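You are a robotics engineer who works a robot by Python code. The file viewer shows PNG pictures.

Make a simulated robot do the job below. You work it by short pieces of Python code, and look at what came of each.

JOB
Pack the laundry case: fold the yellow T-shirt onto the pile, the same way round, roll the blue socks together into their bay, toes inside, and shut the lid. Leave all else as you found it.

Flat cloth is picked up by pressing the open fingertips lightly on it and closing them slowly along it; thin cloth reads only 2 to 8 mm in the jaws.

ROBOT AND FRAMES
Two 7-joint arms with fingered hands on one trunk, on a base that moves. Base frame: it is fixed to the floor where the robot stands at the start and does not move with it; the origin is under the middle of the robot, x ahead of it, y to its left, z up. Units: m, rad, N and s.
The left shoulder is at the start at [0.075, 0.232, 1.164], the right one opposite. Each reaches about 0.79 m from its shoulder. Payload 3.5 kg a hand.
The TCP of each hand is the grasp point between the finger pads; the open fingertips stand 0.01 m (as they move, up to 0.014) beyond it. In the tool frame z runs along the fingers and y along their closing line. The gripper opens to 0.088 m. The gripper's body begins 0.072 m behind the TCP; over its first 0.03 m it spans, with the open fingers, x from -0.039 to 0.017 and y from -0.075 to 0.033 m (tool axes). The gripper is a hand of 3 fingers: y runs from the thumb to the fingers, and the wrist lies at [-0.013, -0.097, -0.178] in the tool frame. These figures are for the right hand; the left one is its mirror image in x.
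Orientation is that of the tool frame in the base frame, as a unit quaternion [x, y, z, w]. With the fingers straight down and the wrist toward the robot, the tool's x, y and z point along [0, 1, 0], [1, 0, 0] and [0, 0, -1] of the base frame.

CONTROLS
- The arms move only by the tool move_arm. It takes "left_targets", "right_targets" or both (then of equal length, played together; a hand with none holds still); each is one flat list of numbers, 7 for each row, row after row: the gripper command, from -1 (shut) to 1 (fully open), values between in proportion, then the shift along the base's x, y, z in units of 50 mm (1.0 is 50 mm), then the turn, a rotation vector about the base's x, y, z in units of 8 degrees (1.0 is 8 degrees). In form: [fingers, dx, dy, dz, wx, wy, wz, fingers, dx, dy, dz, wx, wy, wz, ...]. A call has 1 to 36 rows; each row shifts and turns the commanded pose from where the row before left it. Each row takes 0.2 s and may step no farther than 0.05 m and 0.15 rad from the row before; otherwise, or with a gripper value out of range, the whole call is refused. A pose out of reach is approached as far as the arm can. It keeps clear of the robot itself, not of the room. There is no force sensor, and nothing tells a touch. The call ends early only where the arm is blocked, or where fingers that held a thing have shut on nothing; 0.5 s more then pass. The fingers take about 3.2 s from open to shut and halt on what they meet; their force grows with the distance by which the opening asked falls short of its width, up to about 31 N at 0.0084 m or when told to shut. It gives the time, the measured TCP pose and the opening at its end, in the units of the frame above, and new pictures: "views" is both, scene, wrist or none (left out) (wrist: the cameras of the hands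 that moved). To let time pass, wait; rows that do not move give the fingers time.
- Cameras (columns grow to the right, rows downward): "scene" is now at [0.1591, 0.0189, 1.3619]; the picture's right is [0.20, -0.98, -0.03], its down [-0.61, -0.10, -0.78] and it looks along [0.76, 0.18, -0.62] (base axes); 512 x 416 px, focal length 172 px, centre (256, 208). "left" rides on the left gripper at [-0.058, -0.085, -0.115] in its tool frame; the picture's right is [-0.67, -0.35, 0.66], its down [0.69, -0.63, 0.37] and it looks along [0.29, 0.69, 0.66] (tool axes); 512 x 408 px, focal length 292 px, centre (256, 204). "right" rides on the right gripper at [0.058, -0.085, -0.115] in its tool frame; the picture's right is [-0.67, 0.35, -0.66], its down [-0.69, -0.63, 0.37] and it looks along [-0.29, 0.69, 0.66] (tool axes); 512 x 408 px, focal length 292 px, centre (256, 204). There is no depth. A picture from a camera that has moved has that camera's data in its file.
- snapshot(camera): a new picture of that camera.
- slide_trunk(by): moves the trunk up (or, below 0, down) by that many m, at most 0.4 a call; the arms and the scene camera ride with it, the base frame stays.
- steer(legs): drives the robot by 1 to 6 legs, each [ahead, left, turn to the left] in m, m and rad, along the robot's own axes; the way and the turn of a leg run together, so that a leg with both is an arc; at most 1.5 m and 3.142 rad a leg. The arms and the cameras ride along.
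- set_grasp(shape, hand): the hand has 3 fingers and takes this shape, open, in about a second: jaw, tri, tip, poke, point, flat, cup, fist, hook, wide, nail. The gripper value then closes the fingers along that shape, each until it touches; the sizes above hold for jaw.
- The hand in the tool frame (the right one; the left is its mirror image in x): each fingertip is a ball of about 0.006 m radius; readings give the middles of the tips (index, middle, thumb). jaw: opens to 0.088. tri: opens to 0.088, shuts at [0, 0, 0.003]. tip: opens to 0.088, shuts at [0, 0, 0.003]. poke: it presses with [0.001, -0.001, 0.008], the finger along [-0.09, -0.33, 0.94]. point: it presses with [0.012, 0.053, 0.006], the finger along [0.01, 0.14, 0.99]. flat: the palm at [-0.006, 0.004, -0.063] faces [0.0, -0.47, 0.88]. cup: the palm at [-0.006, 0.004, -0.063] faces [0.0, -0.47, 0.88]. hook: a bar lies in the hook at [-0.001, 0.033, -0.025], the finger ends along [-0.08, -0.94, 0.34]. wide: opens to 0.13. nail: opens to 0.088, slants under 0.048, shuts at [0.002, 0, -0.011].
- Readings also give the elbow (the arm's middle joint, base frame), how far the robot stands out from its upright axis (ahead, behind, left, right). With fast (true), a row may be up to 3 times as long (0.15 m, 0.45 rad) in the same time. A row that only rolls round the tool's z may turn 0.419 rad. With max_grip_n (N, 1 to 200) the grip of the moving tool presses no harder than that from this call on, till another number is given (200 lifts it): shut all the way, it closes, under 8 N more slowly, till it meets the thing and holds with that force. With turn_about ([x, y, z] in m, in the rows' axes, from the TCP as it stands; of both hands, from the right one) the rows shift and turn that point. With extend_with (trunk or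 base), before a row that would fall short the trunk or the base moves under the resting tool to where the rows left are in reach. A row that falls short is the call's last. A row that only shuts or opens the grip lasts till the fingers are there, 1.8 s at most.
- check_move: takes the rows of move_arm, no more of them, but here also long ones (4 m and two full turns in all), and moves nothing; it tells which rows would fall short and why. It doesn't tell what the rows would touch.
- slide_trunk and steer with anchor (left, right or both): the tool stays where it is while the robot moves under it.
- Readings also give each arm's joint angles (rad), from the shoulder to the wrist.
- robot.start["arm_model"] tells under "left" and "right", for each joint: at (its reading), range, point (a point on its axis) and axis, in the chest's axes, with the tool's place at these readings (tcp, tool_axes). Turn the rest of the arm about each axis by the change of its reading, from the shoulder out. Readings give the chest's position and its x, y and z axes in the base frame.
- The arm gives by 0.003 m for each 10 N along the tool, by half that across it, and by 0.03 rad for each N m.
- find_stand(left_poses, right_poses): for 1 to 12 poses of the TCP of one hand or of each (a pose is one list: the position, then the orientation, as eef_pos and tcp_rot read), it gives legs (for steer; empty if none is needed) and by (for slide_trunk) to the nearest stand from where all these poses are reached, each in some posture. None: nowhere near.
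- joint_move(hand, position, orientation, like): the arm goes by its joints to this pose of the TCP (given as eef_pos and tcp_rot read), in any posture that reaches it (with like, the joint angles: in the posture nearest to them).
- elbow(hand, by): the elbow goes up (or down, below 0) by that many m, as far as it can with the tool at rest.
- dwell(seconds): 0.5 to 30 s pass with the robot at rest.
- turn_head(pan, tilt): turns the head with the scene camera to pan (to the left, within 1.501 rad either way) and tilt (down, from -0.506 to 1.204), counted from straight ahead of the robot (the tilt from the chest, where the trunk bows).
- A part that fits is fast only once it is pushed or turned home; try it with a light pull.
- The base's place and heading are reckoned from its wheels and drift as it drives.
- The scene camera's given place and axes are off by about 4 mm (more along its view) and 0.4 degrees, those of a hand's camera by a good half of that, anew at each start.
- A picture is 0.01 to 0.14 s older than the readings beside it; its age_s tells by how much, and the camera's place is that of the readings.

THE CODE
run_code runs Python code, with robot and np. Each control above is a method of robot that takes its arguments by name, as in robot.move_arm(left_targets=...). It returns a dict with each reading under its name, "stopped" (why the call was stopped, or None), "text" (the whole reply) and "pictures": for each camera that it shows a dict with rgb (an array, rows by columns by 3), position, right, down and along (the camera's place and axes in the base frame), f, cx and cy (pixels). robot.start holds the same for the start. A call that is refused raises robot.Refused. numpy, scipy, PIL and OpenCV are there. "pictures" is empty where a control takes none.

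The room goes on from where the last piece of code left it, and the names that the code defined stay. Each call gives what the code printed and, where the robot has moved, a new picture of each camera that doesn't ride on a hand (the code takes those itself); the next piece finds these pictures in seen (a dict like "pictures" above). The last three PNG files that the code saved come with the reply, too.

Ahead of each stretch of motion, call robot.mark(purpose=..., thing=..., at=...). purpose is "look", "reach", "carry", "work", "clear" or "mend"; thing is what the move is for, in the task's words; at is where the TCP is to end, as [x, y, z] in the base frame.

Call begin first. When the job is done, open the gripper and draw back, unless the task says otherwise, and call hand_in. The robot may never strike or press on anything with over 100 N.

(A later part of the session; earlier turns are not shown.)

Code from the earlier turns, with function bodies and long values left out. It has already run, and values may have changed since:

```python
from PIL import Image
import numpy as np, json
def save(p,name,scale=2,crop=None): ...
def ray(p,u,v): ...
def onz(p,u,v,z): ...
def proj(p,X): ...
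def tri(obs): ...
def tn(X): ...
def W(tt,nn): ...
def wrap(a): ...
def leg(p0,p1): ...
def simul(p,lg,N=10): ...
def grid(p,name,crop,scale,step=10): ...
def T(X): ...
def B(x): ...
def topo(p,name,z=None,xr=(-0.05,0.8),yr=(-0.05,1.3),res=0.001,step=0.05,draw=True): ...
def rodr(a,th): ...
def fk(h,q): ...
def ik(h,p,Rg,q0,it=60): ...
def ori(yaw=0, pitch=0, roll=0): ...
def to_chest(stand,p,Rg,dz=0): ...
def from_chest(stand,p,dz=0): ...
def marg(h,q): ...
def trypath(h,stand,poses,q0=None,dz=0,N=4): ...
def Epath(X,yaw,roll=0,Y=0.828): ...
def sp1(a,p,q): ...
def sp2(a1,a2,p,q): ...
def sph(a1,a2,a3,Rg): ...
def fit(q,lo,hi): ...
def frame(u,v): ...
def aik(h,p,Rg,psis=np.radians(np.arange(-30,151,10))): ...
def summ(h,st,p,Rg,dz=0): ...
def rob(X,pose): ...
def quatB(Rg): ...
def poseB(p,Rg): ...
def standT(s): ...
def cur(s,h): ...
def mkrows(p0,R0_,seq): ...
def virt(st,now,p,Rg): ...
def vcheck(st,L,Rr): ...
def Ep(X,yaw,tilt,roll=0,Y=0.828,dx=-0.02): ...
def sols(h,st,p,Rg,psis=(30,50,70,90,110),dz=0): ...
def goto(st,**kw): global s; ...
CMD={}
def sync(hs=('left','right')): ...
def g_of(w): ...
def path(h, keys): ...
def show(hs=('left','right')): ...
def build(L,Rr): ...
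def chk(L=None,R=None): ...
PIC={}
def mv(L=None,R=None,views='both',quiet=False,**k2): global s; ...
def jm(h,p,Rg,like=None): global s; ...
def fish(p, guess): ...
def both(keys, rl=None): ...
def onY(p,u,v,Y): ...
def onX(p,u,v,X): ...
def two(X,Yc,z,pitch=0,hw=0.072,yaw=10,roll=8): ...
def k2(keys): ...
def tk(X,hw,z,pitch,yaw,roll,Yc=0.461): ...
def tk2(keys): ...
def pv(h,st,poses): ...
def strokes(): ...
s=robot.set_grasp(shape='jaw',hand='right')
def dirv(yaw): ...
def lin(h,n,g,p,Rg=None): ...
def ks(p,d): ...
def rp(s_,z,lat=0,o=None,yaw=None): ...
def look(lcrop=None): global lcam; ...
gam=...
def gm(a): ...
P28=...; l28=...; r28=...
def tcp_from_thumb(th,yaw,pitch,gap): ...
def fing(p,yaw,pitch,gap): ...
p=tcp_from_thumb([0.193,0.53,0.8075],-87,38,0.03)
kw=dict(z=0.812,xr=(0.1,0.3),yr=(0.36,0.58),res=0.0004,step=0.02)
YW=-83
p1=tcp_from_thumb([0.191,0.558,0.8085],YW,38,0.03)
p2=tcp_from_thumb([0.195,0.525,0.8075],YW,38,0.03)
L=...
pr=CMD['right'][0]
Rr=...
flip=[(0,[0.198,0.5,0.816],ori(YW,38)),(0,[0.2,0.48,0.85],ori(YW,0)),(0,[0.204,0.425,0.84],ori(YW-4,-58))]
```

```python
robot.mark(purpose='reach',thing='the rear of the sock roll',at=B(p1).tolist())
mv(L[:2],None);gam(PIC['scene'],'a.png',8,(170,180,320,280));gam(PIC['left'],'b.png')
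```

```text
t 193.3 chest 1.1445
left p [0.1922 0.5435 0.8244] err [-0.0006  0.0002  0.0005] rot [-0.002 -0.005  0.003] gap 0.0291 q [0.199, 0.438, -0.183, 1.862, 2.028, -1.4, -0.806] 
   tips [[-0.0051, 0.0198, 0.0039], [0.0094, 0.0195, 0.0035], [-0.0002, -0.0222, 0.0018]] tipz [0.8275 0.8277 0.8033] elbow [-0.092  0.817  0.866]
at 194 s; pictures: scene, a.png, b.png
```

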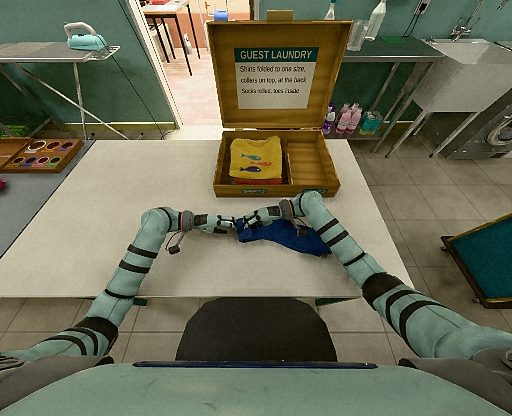

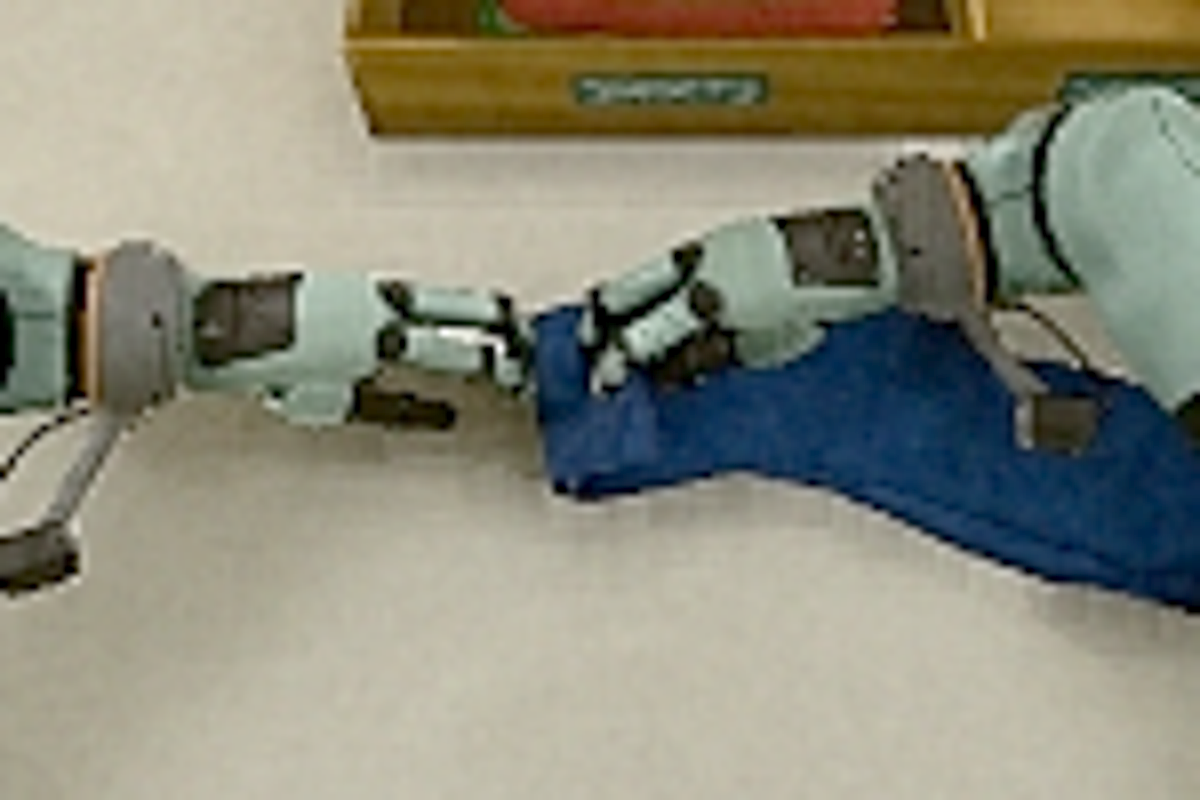

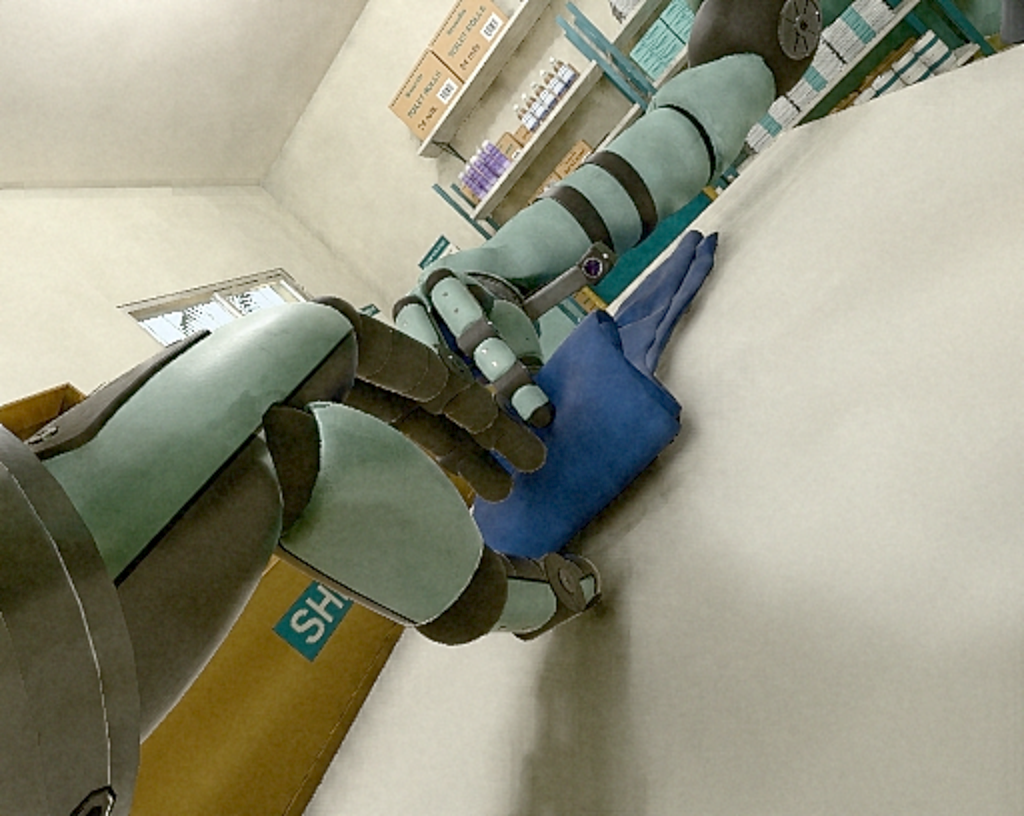

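```python
p2=tcp_from_thumb([0.195,0.526,0.8065],YW,38,0.03)
L=[(3,None,p1+[0,-0.003,0],None),(10,None,p2,None),(22,None,p2,None)]
Rr=[(3,g_of(0.016),pr+[0,-0.002,0.003],None),(10,g_of(0.02),pr+[0.005,-0.04,0.008],ori(101,42)),(22,None,[0.19,0.22,0.91],ori(90,22))]
if chk(L,Rr):
    robot.mark(purpose='work',thing='pass the sock roll to the left hand',at=B(p2).tolist())
    mv(L,Rr);P29,l29,r29=PIC['scene'],PIC['left'],PIC['right']
    gam(P29,'a.png',8,(190,180,340,280));gam(l29,'b.png',4,(180,80,400,340));gam(r29,'c.png',4,(60,0,340,240))
```

```text
left_targets 22 max step 0.006 0.0
right_targets 22 max step 0.028 0.033
every row is in reach
t 203.1 chest 1.1443
left p [0.1964 0.5102 0.8229] err [-0.0004 -0.0011  0.001 ] rot [-0.002 -0.006  0.002] gap 0.0288 q [0.234, 0.38, -0.239, 1.852, 1.936, -1.354, -0.785] 
   tips [[-0.0051, 0.0198, 0.0039], [0.0094, 0.0195, 0.0035], [0.0004, -0.0214, 0.0028]] tipz [0.826  0.8262 0.8015] elbow [-0.081  0.799  0.86 ]
right p [0.1899 0.2213 0.9108] err [-0.0001  0.0013  0.0008] rot [-0.001  0.     0.006] gap 0.0202 q [0.332, 1.031, -0.124, 1.908, 2.473, -1.581, -0.667] 
   tips [[0.005, 0.0166, 0.0024], [-0.0089, 0.0148, 0.0035], [0.0001, -0.0172, 0.0015]] tipz [0.9088 0.9071 0.897 ] elbow [-0.063 -0.034  0.99 ]
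at 203 s; pictures: scene, a.png, b.png, c.png
```

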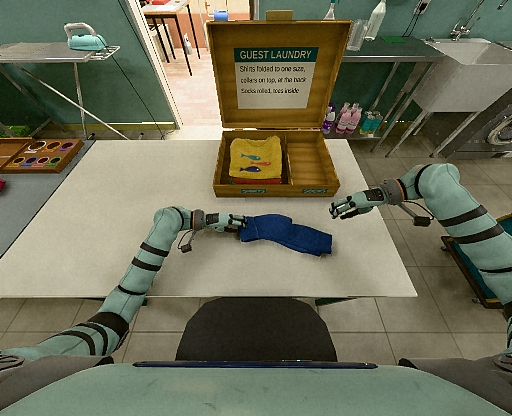

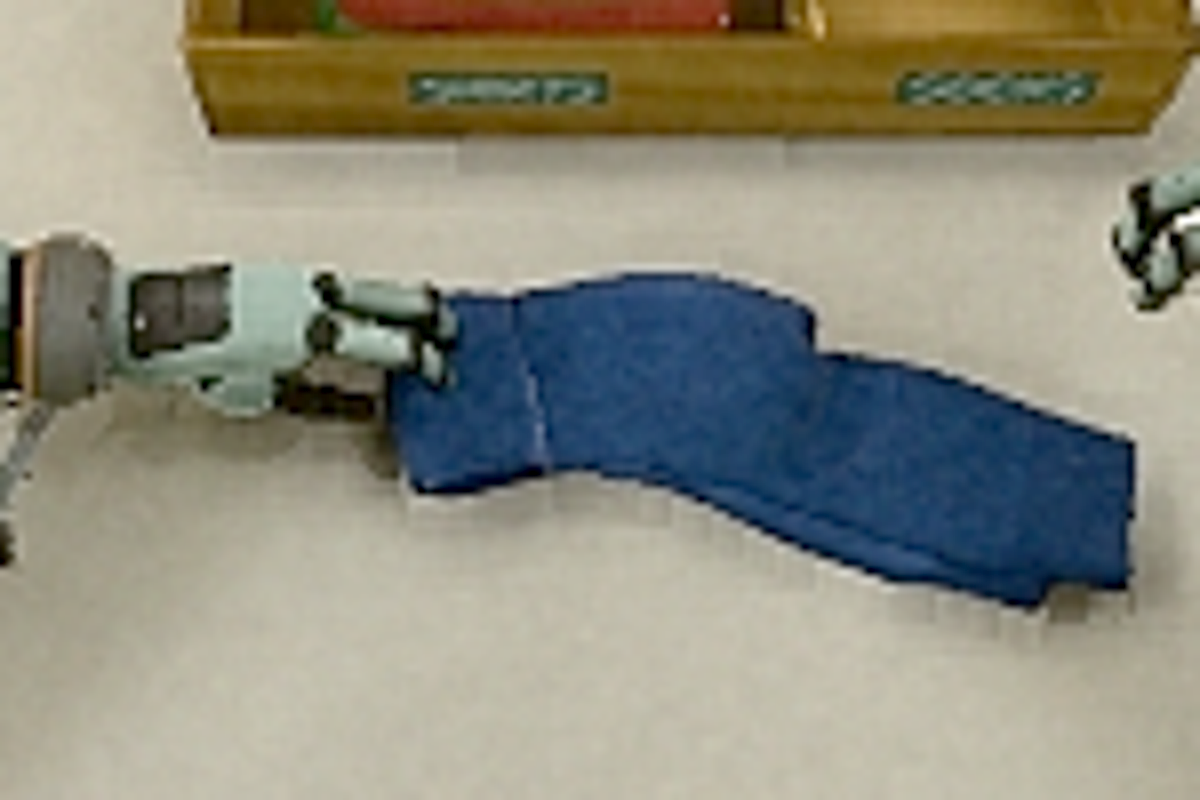

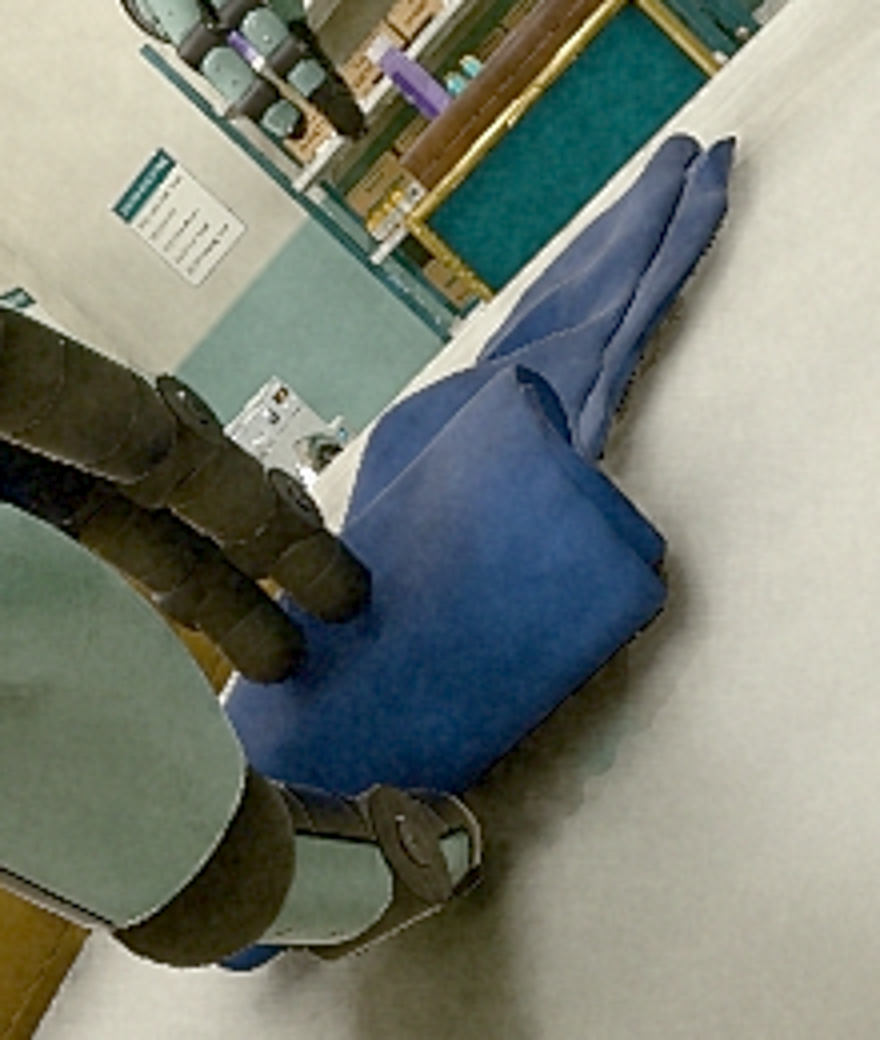

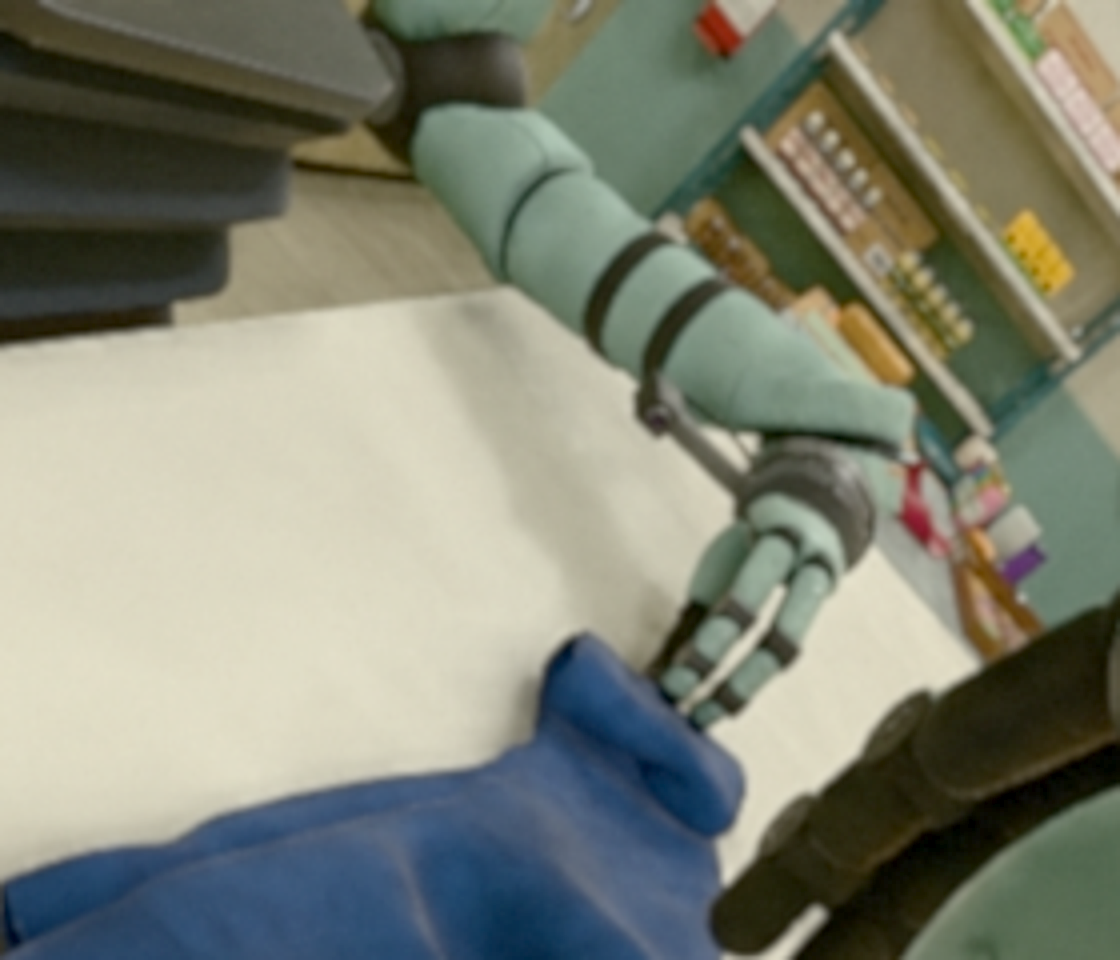

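```python
sync(['right'])
pl=CMD['left'][0]
L=lin('left',8,-1,pl+0.007*dirv(YW)+[0,0,-0.0075])+[(11,-1,None,None)]
robot.mark(purpose='work',thing='roll the blue socks, toes inside',at=B(L[7][2]).tolist())
mv(L,None,max_grip_n=8)
def look2(h='left'):
    o='right' if h=='left' else 'left';PIC[o]=robot.snapshot(camera=o)['pictures'][o]
    p=cur(s,h)[0]
    def zoom(pic,half,sc):
        u,v=proj(pic,B(p));u,v=int(u),int(v);im=Image.fromarray(pic['rgb']).crop((u-half,v-half,u+half,v+half)).resize((2*half*sc,2*half*sc),Image.BICUBIC)
        return gm(np.array(im))
    Image.fromarray(np.hstack([zoom(PIC['scene'],45,8),zoom(PIC[o],72,5)])).save('a.png')
    gam(PIC[h],'b.png',3,(130,40,450,380))
look2()
```

```text
t 205.6 chest 1.1442
left p [0.1972 0.504  0.8156] err [-0.0004 -0.0003  0.0012] rot [-0.002 -0.006  0.002] gap 0.0093 q [0.236, 0.361, -0.25, 1.827, 1.92, -1.346, -0.808] 
   tips [[-0.0046, 0.0071, 0.003], [0.0088, 0.0093, 0.0016], [0.0001, -0.007, 0.0011]] tipz [0.8116 0.8141 0.8044] elbow [-0.081  0.792  0.858]
at 206 s; pictures: scene, a.png, b.png
```

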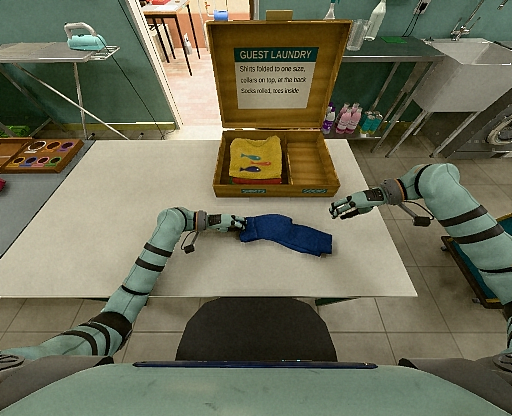

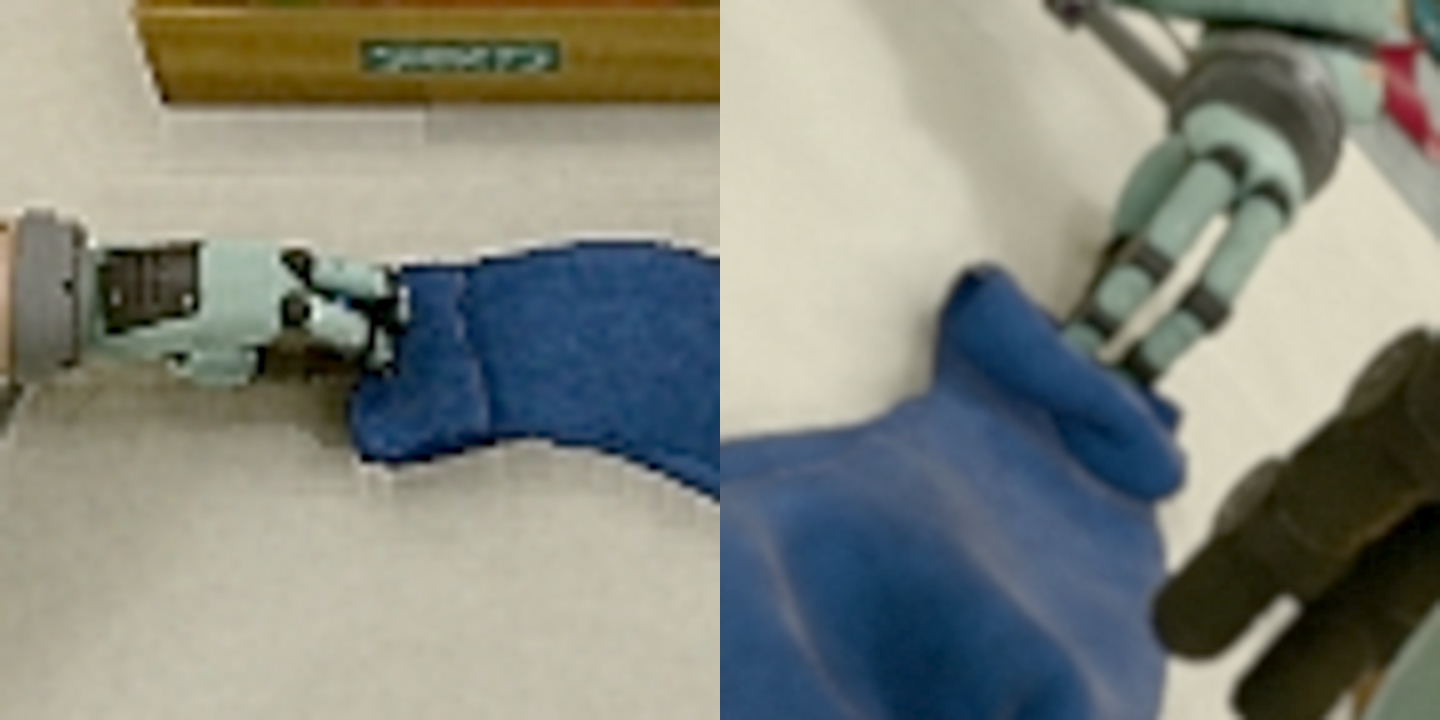

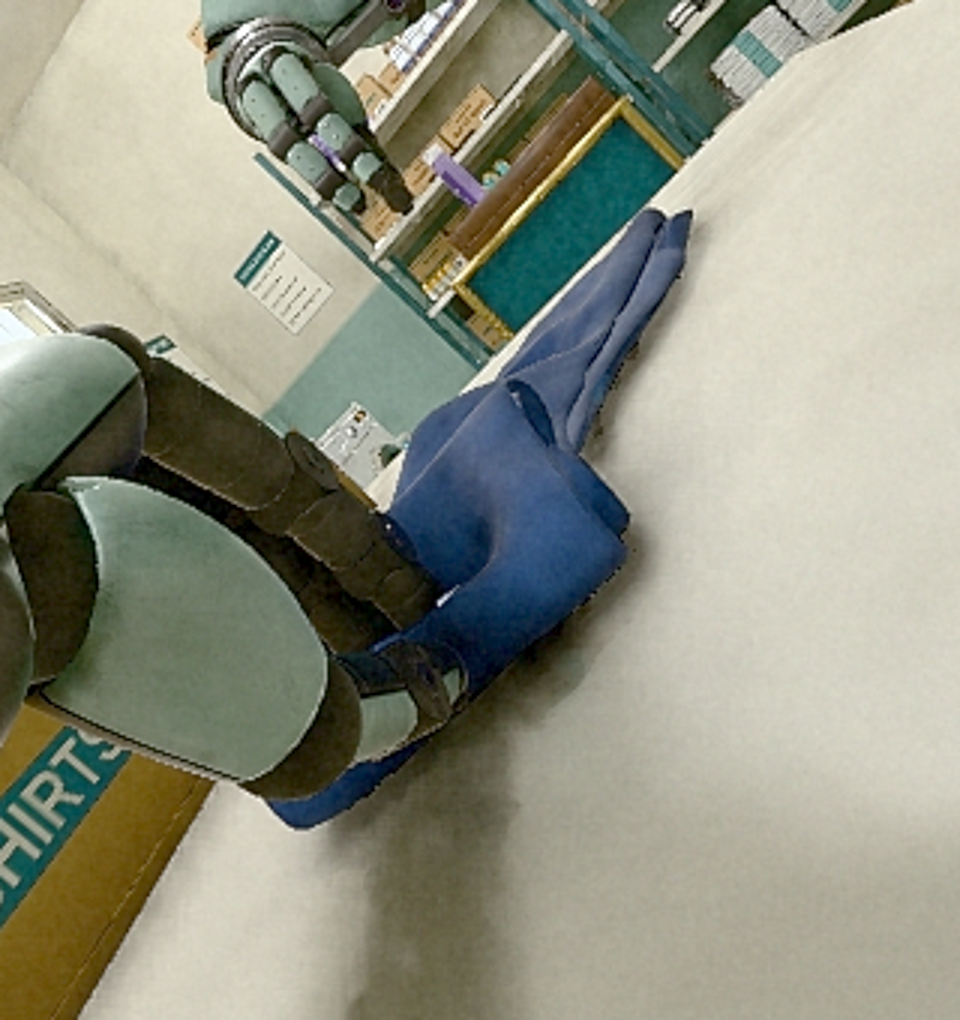

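```python
L=[(4,None,[0.198,0.503,0.843],ori(-84,17)),(9,None,[0.2,0.476,0.86],ori(-86,-14)),(13,None,[0.202,0.448,0.853],ori(-88,-41)),(16,None,[0.203,0.429,0.84],ori(-90,-58))]
if chk(L,None):
    robot.mark(purpose='work',thing='roll the blue socks, toes inside',at=B(L[-1][2]).tolist())
    mv(L,None);look2()
```

```text
left_targets 16 max step 0.009 0.118
every row is in reach
t 209.6 chest 1.1448
left p [0.2029 0.4285 0.841 ] err [-0.0001 -0.0005  0.001 ] rot [ 0.     0.001 -0.   ] gap 0.0086 q [1.433, 0.075, -1.311, 1.244, 2.065, -2.337, 0.74] 
   tips [[-0.0048, 0.0059, 0.0009], [0.009, 0.0087, 0.0034], [-0.001, -0.0054, 0.0012]] tipz [0.8295 0.8258 0.8389] elbow [0.151 0.61  1.055]
at 210 s; pictures: scene, a.png, b.png
```

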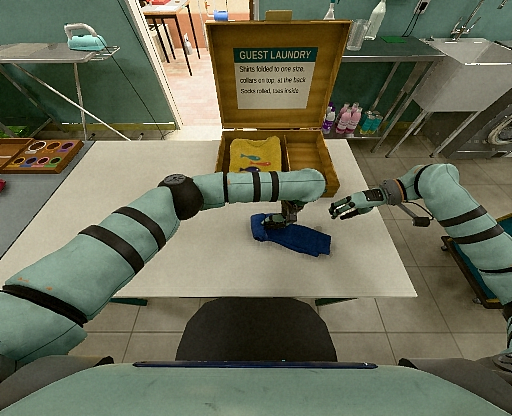

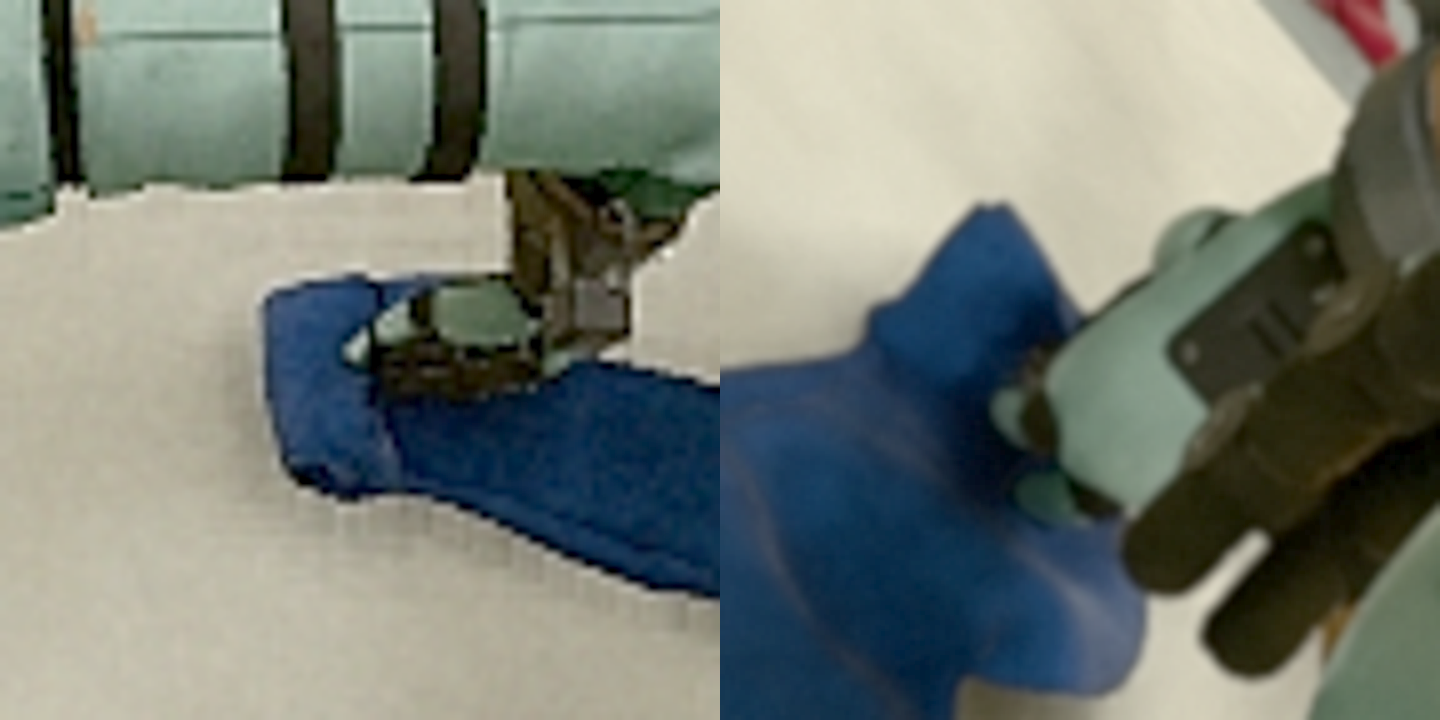

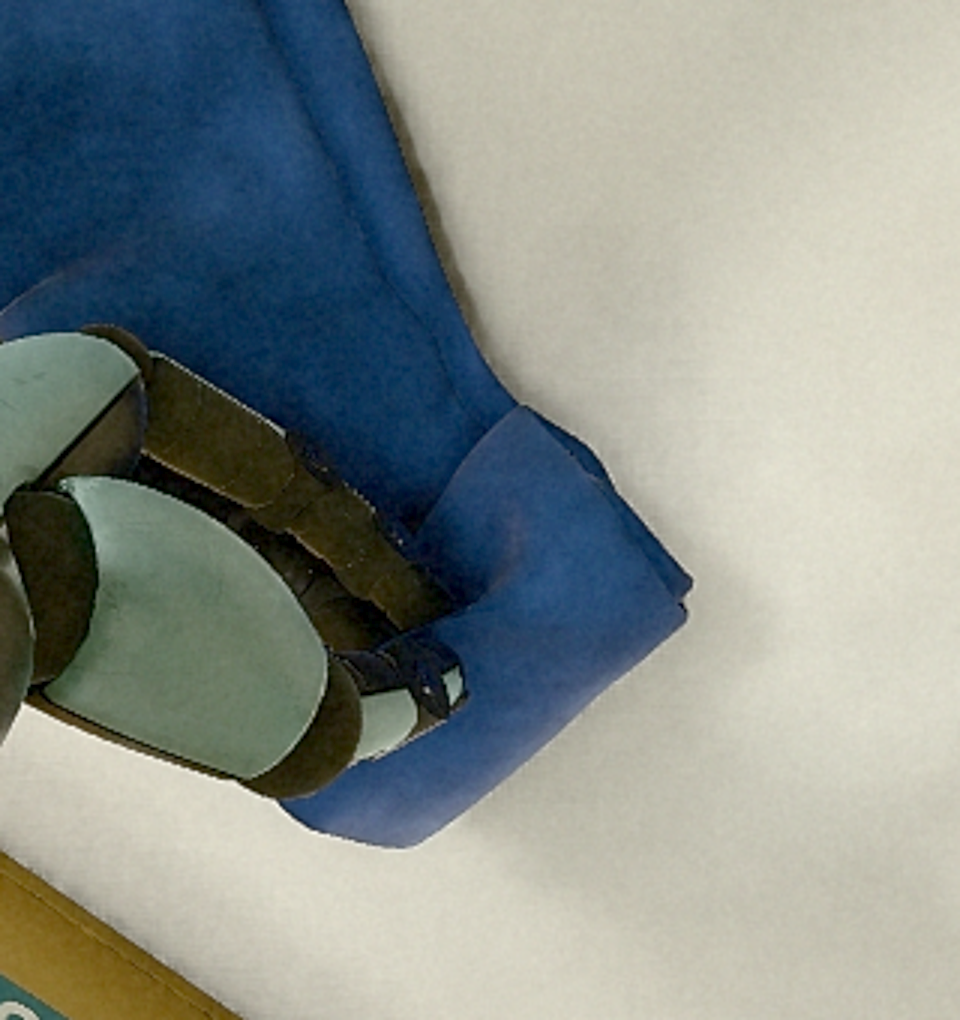

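```python
def thk(row,gap,th,yaw,pitch): return (row,g_of(gap),tcp_from_thumb(th,yaw,pitch,gap),ori(yaw,pitch))
L=[thk(3,0.014,[0.203,0.429,0.845],-90,-50),thk(8,0.03,[0.203,0.426,0.841],-90,-28),thk(13,0.038,[0.203,0.432,0.849],-90,-8)]
if chk(L,None):
    robot.mark(purpose='work',thing='take a new hold of the sock roll',at=B(L[-1][2]).tolist())
    mv(L,None);look2()
```

```text
left_targets 13 max step 0.005 0.077
every row is in reach
t 212.6 chest 1.1441
left p [0.2032 0.406  0.8497] err [ 0.0002 -0.0006  0.0012] rot [-0.003 -0.001 -0.   ] gap 0.0368 q [0.953, 0.339, -0.822, 1.775, 1.571, -1.749, 0.237] 
   tips [[-0.0053, 0.0251, 0.0041], [0.0091, 0.0252, 0.0048], [0.0011, -0.0252, 0.0031]] tipz [0.8362 0.8355 0.8441] elbow [0.105 0.731 0.955]
at 213 s; pictures: scene, a.png, b.png
```

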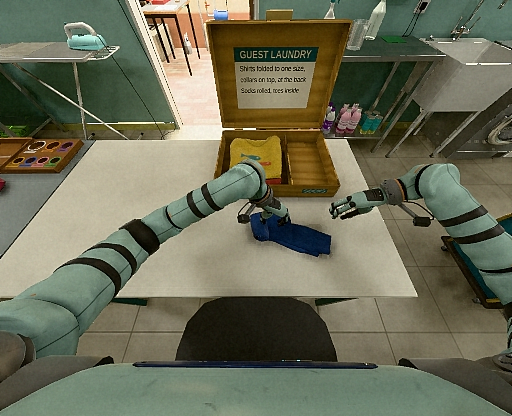

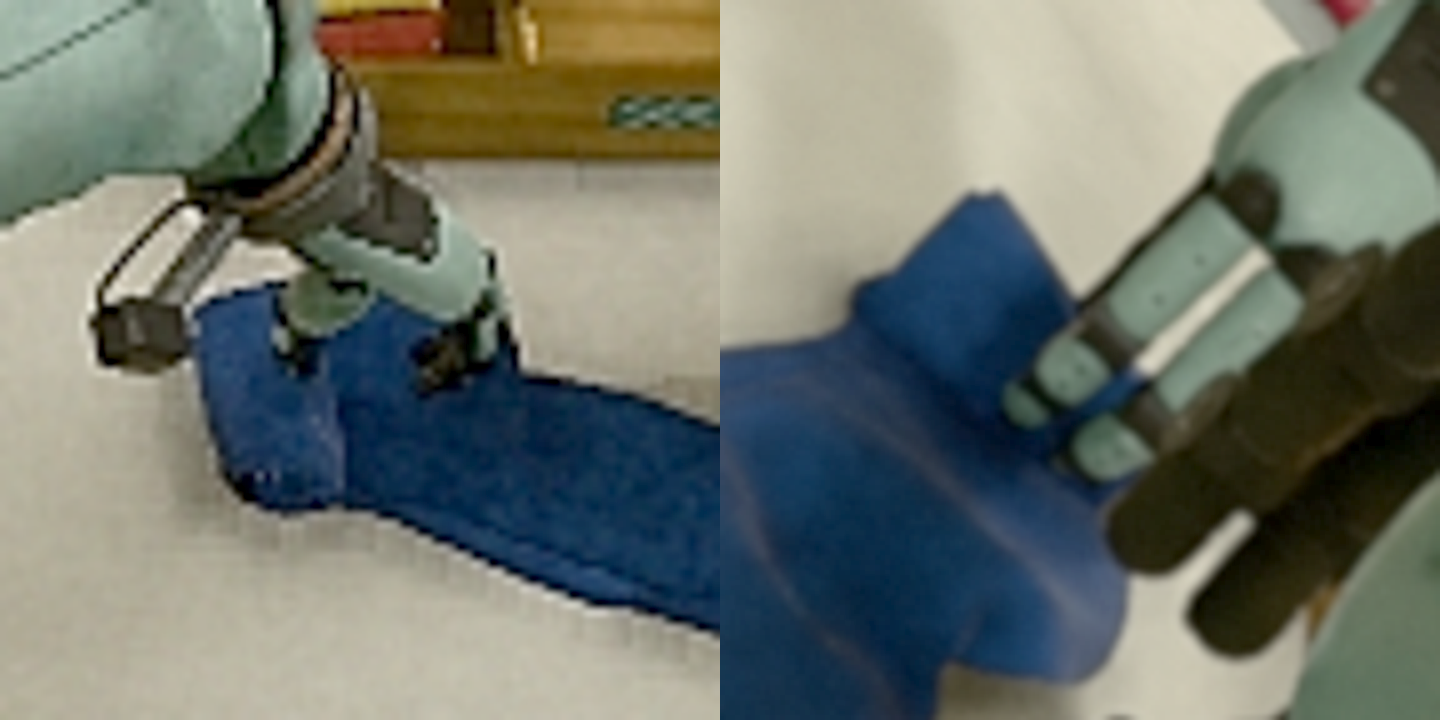

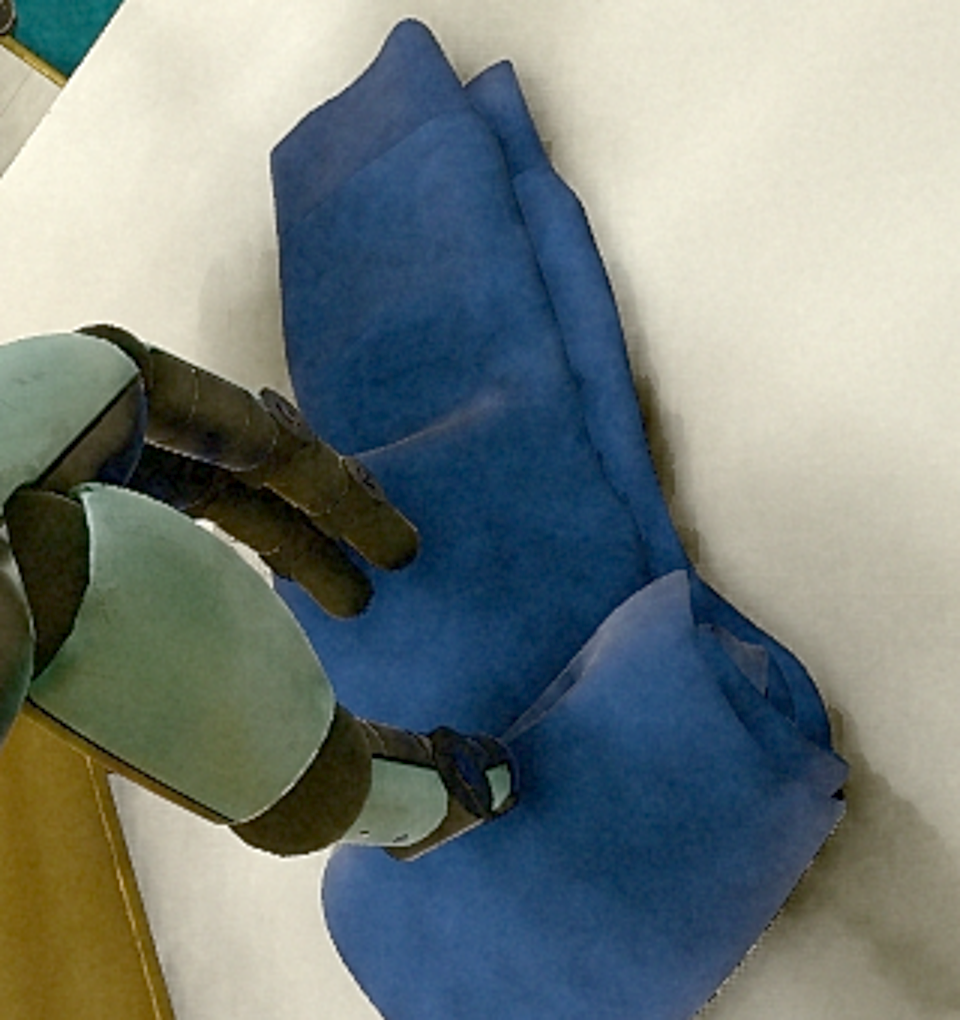

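```python
import inspect
look2('left')
show()
```

```text
left p [0.2032 0.406  0.8497] err [ 0.0002 -0.0006  0.0012] rot [-0.003 -0.001 -0.   ] gap 0.0368 q [0.953, 0.339, -0.822, 1.775, 1.571, -1.749, 0.237] 
   tips [[-0.0053, 0.0251, 0.0041], [0.0091, 0.0252, 0.0048], [0.0011, -0.0252, 0.0031]] tipz [0.8362 0.8355 0.8441] elbow [0.105 0.731 0.955]
right p [0.1901 0.2212 0.9107] err [ 0.0002 -0.0001 -0.0001] rot [ 0.002 -0.001 -0.   ] gap 0.0202 q [0.328, 1.033, -0.122, 1.911, 2.473, -1.58, -0.667] 
   tips [[0.005, 0.0166, 0.0024], [-0.0089, 0.0148, 0.0035], [0.0001, -0.0172, 0.0015]] tipz [0.9087 0.907  0.8969] elbow [-0.063 -0.034  0.99 ]
at 213 s; pictures: a.png, b.png
```

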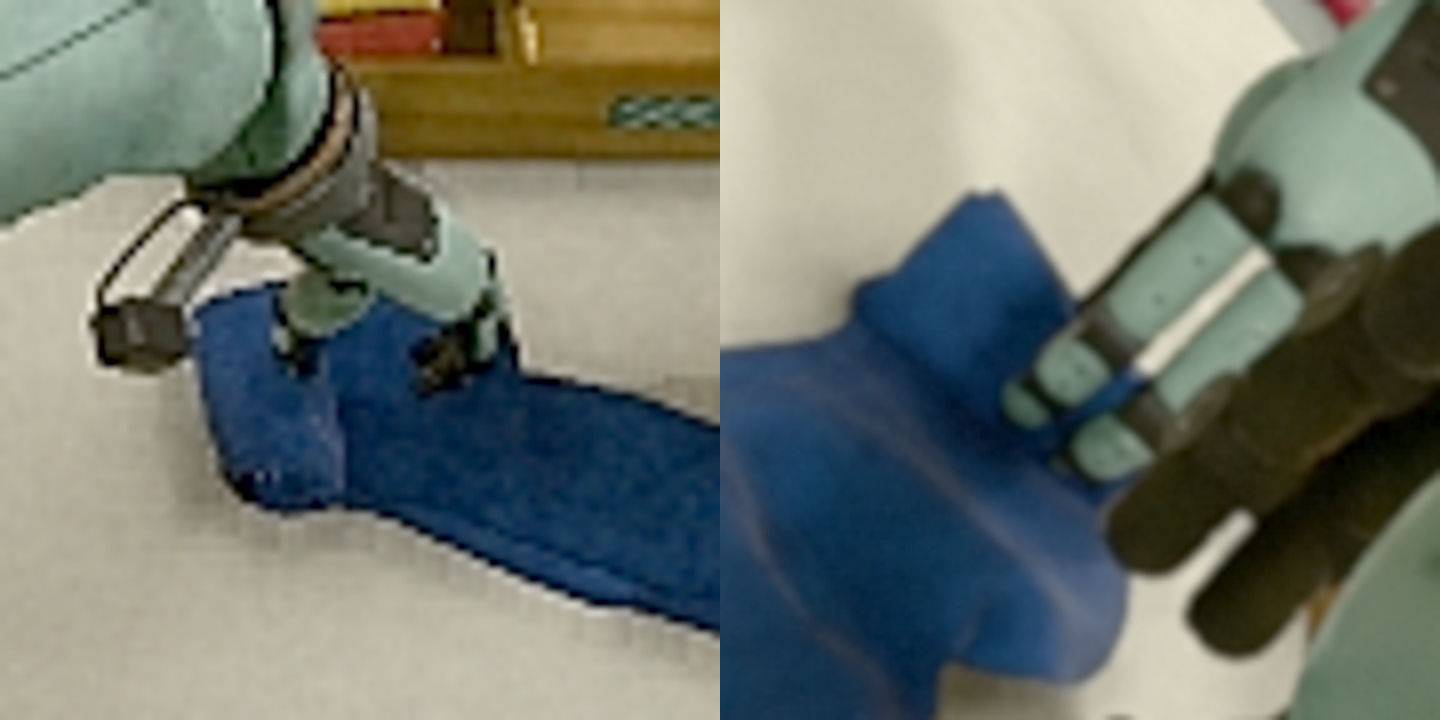

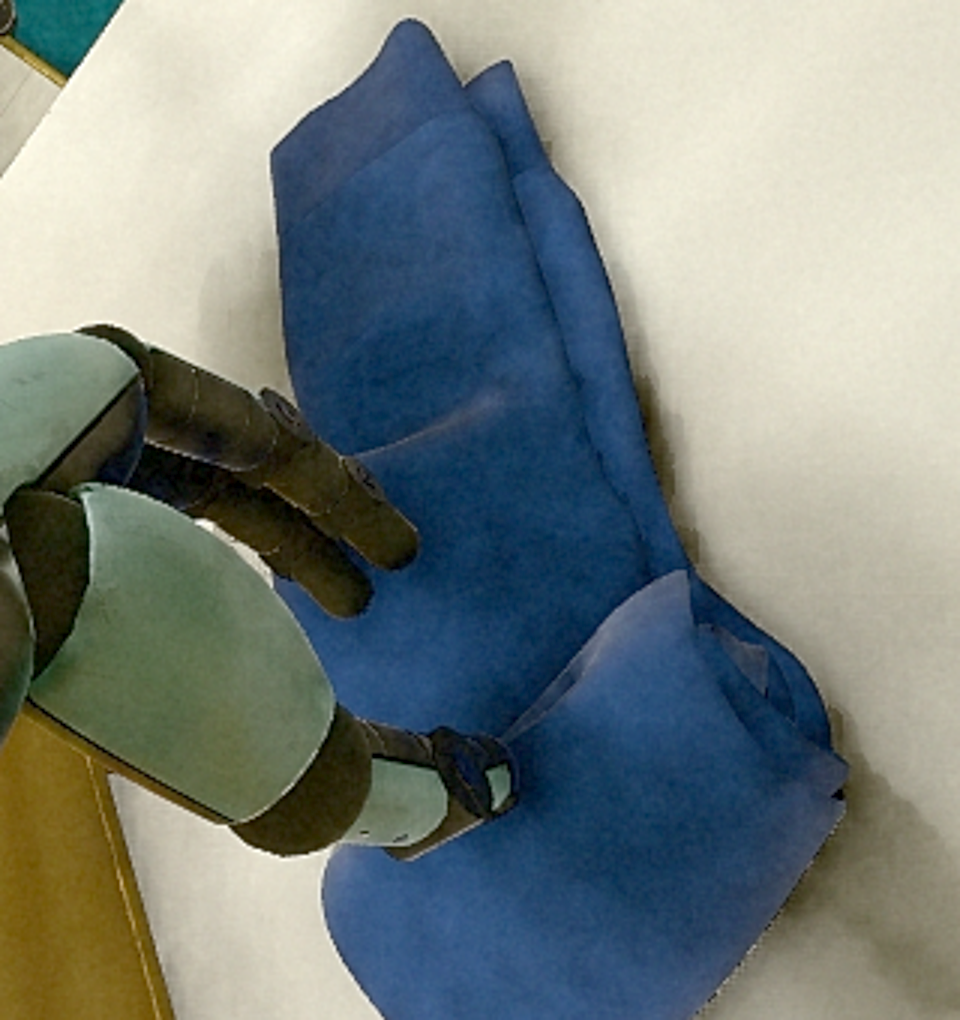

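```python
import linecache
print(thk.__code__.co_filename, look2.__code__.co_filename)
ks=[k for k in linecache.cache if k.startswith(thk.__code__.co_filename[:5])]
print(ks[-10:])
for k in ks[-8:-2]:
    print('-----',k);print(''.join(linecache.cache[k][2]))
gam(PIC['left'],'a.png',2);gam(PIC['right'],'b.png',2);gam(PIC['scene'],'c.png',2)
```

```text
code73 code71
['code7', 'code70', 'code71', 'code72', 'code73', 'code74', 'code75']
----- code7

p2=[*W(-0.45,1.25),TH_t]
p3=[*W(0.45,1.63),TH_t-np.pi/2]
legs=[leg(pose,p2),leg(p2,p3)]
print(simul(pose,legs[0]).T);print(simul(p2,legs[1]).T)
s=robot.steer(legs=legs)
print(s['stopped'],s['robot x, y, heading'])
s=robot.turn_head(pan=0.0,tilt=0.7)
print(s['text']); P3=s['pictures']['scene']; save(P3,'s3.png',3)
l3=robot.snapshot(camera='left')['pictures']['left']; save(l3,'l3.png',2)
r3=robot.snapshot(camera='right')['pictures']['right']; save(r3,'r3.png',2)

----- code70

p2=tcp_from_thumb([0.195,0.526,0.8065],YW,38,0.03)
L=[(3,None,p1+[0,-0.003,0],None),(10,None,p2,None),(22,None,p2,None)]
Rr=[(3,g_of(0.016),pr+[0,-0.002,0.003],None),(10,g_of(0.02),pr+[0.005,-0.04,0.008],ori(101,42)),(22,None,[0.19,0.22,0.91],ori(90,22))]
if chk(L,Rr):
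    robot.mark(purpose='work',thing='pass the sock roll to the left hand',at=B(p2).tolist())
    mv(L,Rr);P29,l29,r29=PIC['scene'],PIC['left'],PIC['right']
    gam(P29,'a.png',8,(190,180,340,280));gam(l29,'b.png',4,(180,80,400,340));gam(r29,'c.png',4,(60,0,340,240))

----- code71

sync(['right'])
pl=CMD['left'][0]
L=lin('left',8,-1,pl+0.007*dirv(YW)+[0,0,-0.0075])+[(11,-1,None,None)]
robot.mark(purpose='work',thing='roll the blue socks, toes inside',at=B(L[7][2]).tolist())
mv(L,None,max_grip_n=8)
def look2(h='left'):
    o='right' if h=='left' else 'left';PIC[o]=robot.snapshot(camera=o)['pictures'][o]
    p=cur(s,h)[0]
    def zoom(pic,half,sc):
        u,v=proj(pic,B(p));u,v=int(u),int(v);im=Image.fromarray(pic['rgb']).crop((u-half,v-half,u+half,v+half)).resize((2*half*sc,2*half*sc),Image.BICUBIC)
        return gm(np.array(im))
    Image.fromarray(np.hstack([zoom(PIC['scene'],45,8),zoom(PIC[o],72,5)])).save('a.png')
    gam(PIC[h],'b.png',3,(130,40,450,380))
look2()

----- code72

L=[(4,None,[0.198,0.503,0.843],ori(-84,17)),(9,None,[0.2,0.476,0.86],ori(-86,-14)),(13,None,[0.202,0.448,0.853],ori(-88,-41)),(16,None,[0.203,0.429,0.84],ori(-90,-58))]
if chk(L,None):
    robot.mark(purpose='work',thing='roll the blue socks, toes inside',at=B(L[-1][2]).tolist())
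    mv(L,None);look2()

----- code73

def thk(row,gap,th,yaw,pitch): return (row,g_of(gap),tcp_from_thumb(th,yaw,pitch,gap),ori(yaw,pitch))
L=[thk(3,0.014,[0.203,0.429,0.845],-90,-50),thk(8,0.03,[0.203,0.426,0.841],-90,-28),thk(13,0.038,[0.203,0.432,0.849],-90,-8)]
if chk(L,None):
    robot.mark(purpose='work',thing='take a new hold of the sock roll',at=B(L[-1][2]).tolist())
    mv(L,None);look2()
at 213 s; pictures: a.png, b.png, c.png
```

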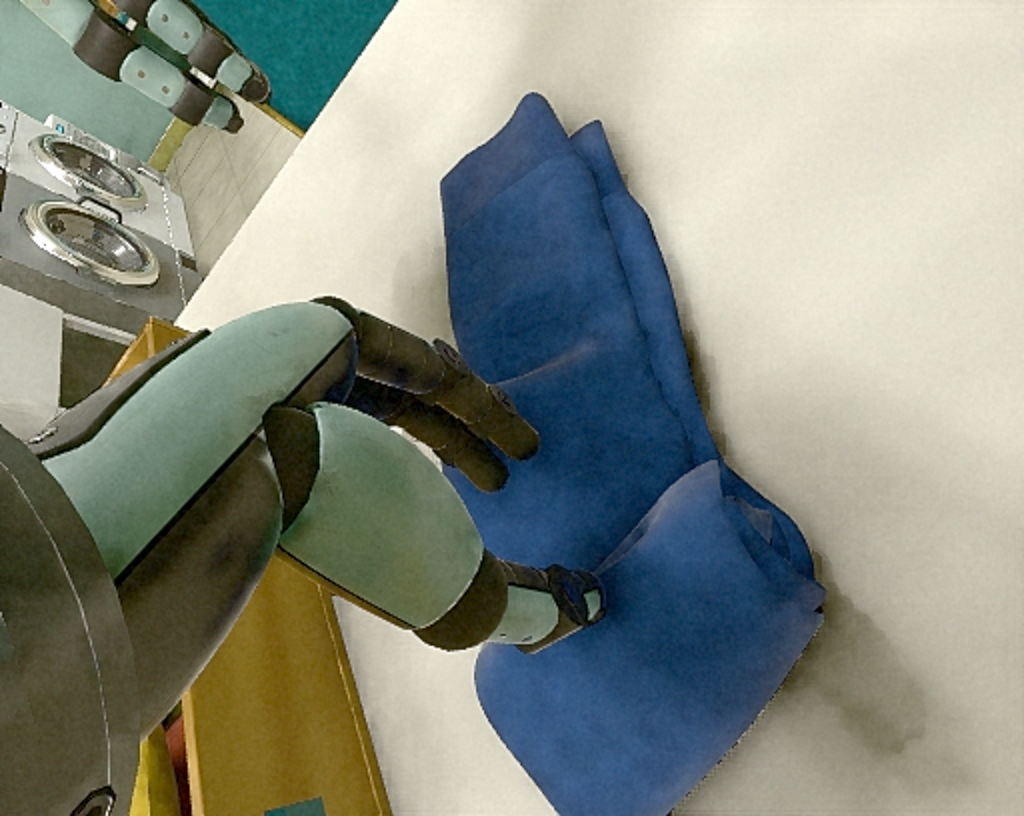

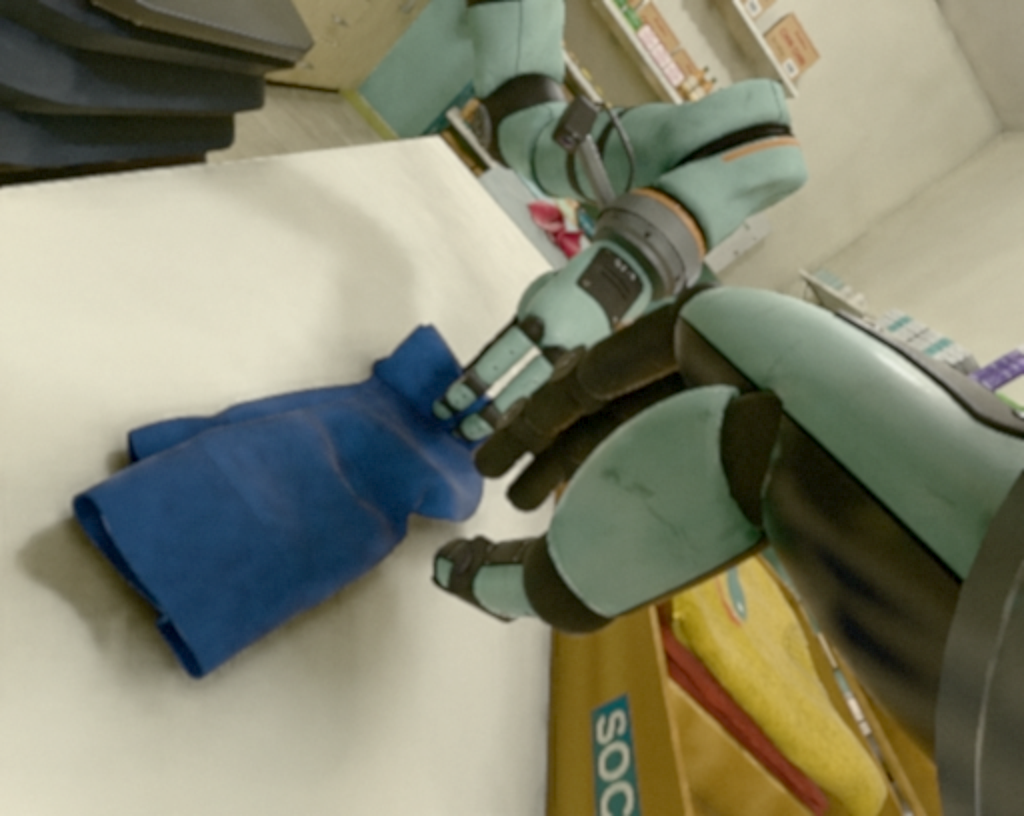

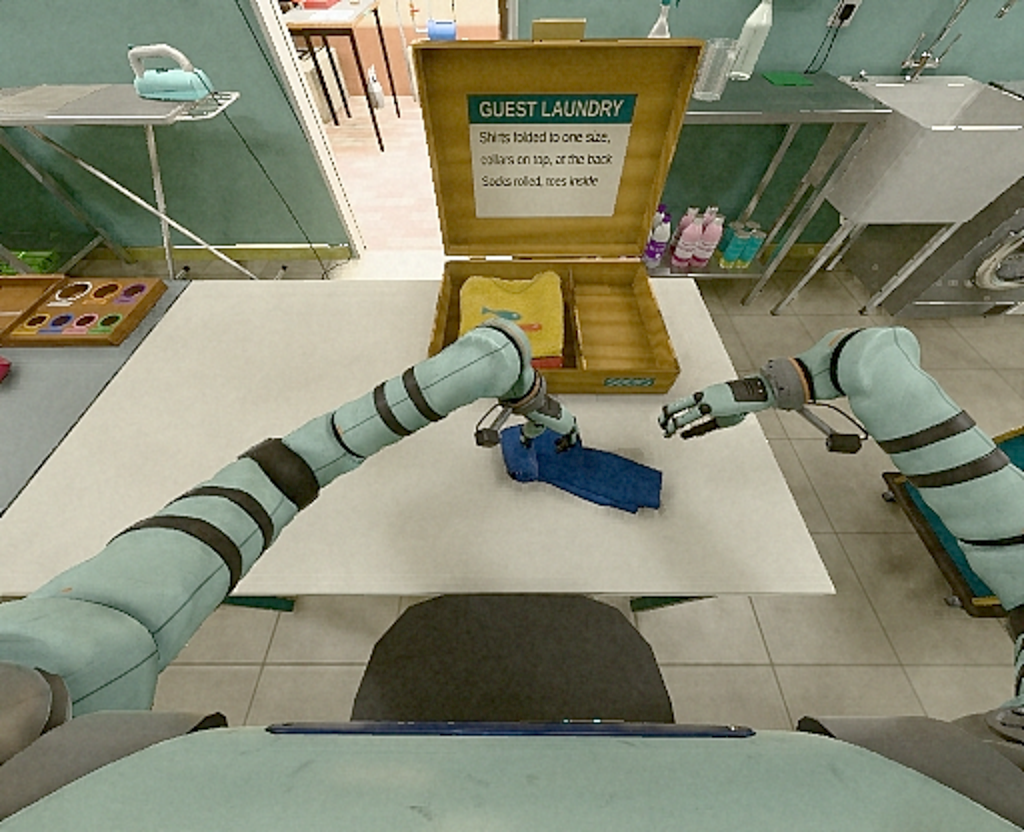

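```python
a=topo(PIC['scene'],None,0.82,(0.08,0.32),(0.18,0.54),0.0004,0.02)
b=topo(PIC['left'],None,0.81,(0.08,0.32),(0.18,0.54),0.0004,0.02)
Image.fromarray(gm(np.vstack([a,b]))).save('a.png')
L=[thk(4,0.044,[0.202,0.460,0.853],-88,10),thk(8,0.05,[0.2,0.485,0.838],-86,28),thk(12,0.05,[0.199,0.485,0.8065],-85,38)]
chk(L,None)
for k in L: print(k[2].round(3), (k[2]+k[3]@np.array([0,0.031,0.003])).round(3))
```

```text
left_targets 12 max step 0.009 0.079
every row is in reach
[0.203 0.433 0.861] [0.204 0.402 0.863]
[0.202 0.459 0.855] [0.204 0.43  0.867]
[0.201 0.462 0.828] [0.203 0.436 0.845]
at 213 s; pictures: scene, a.png
```

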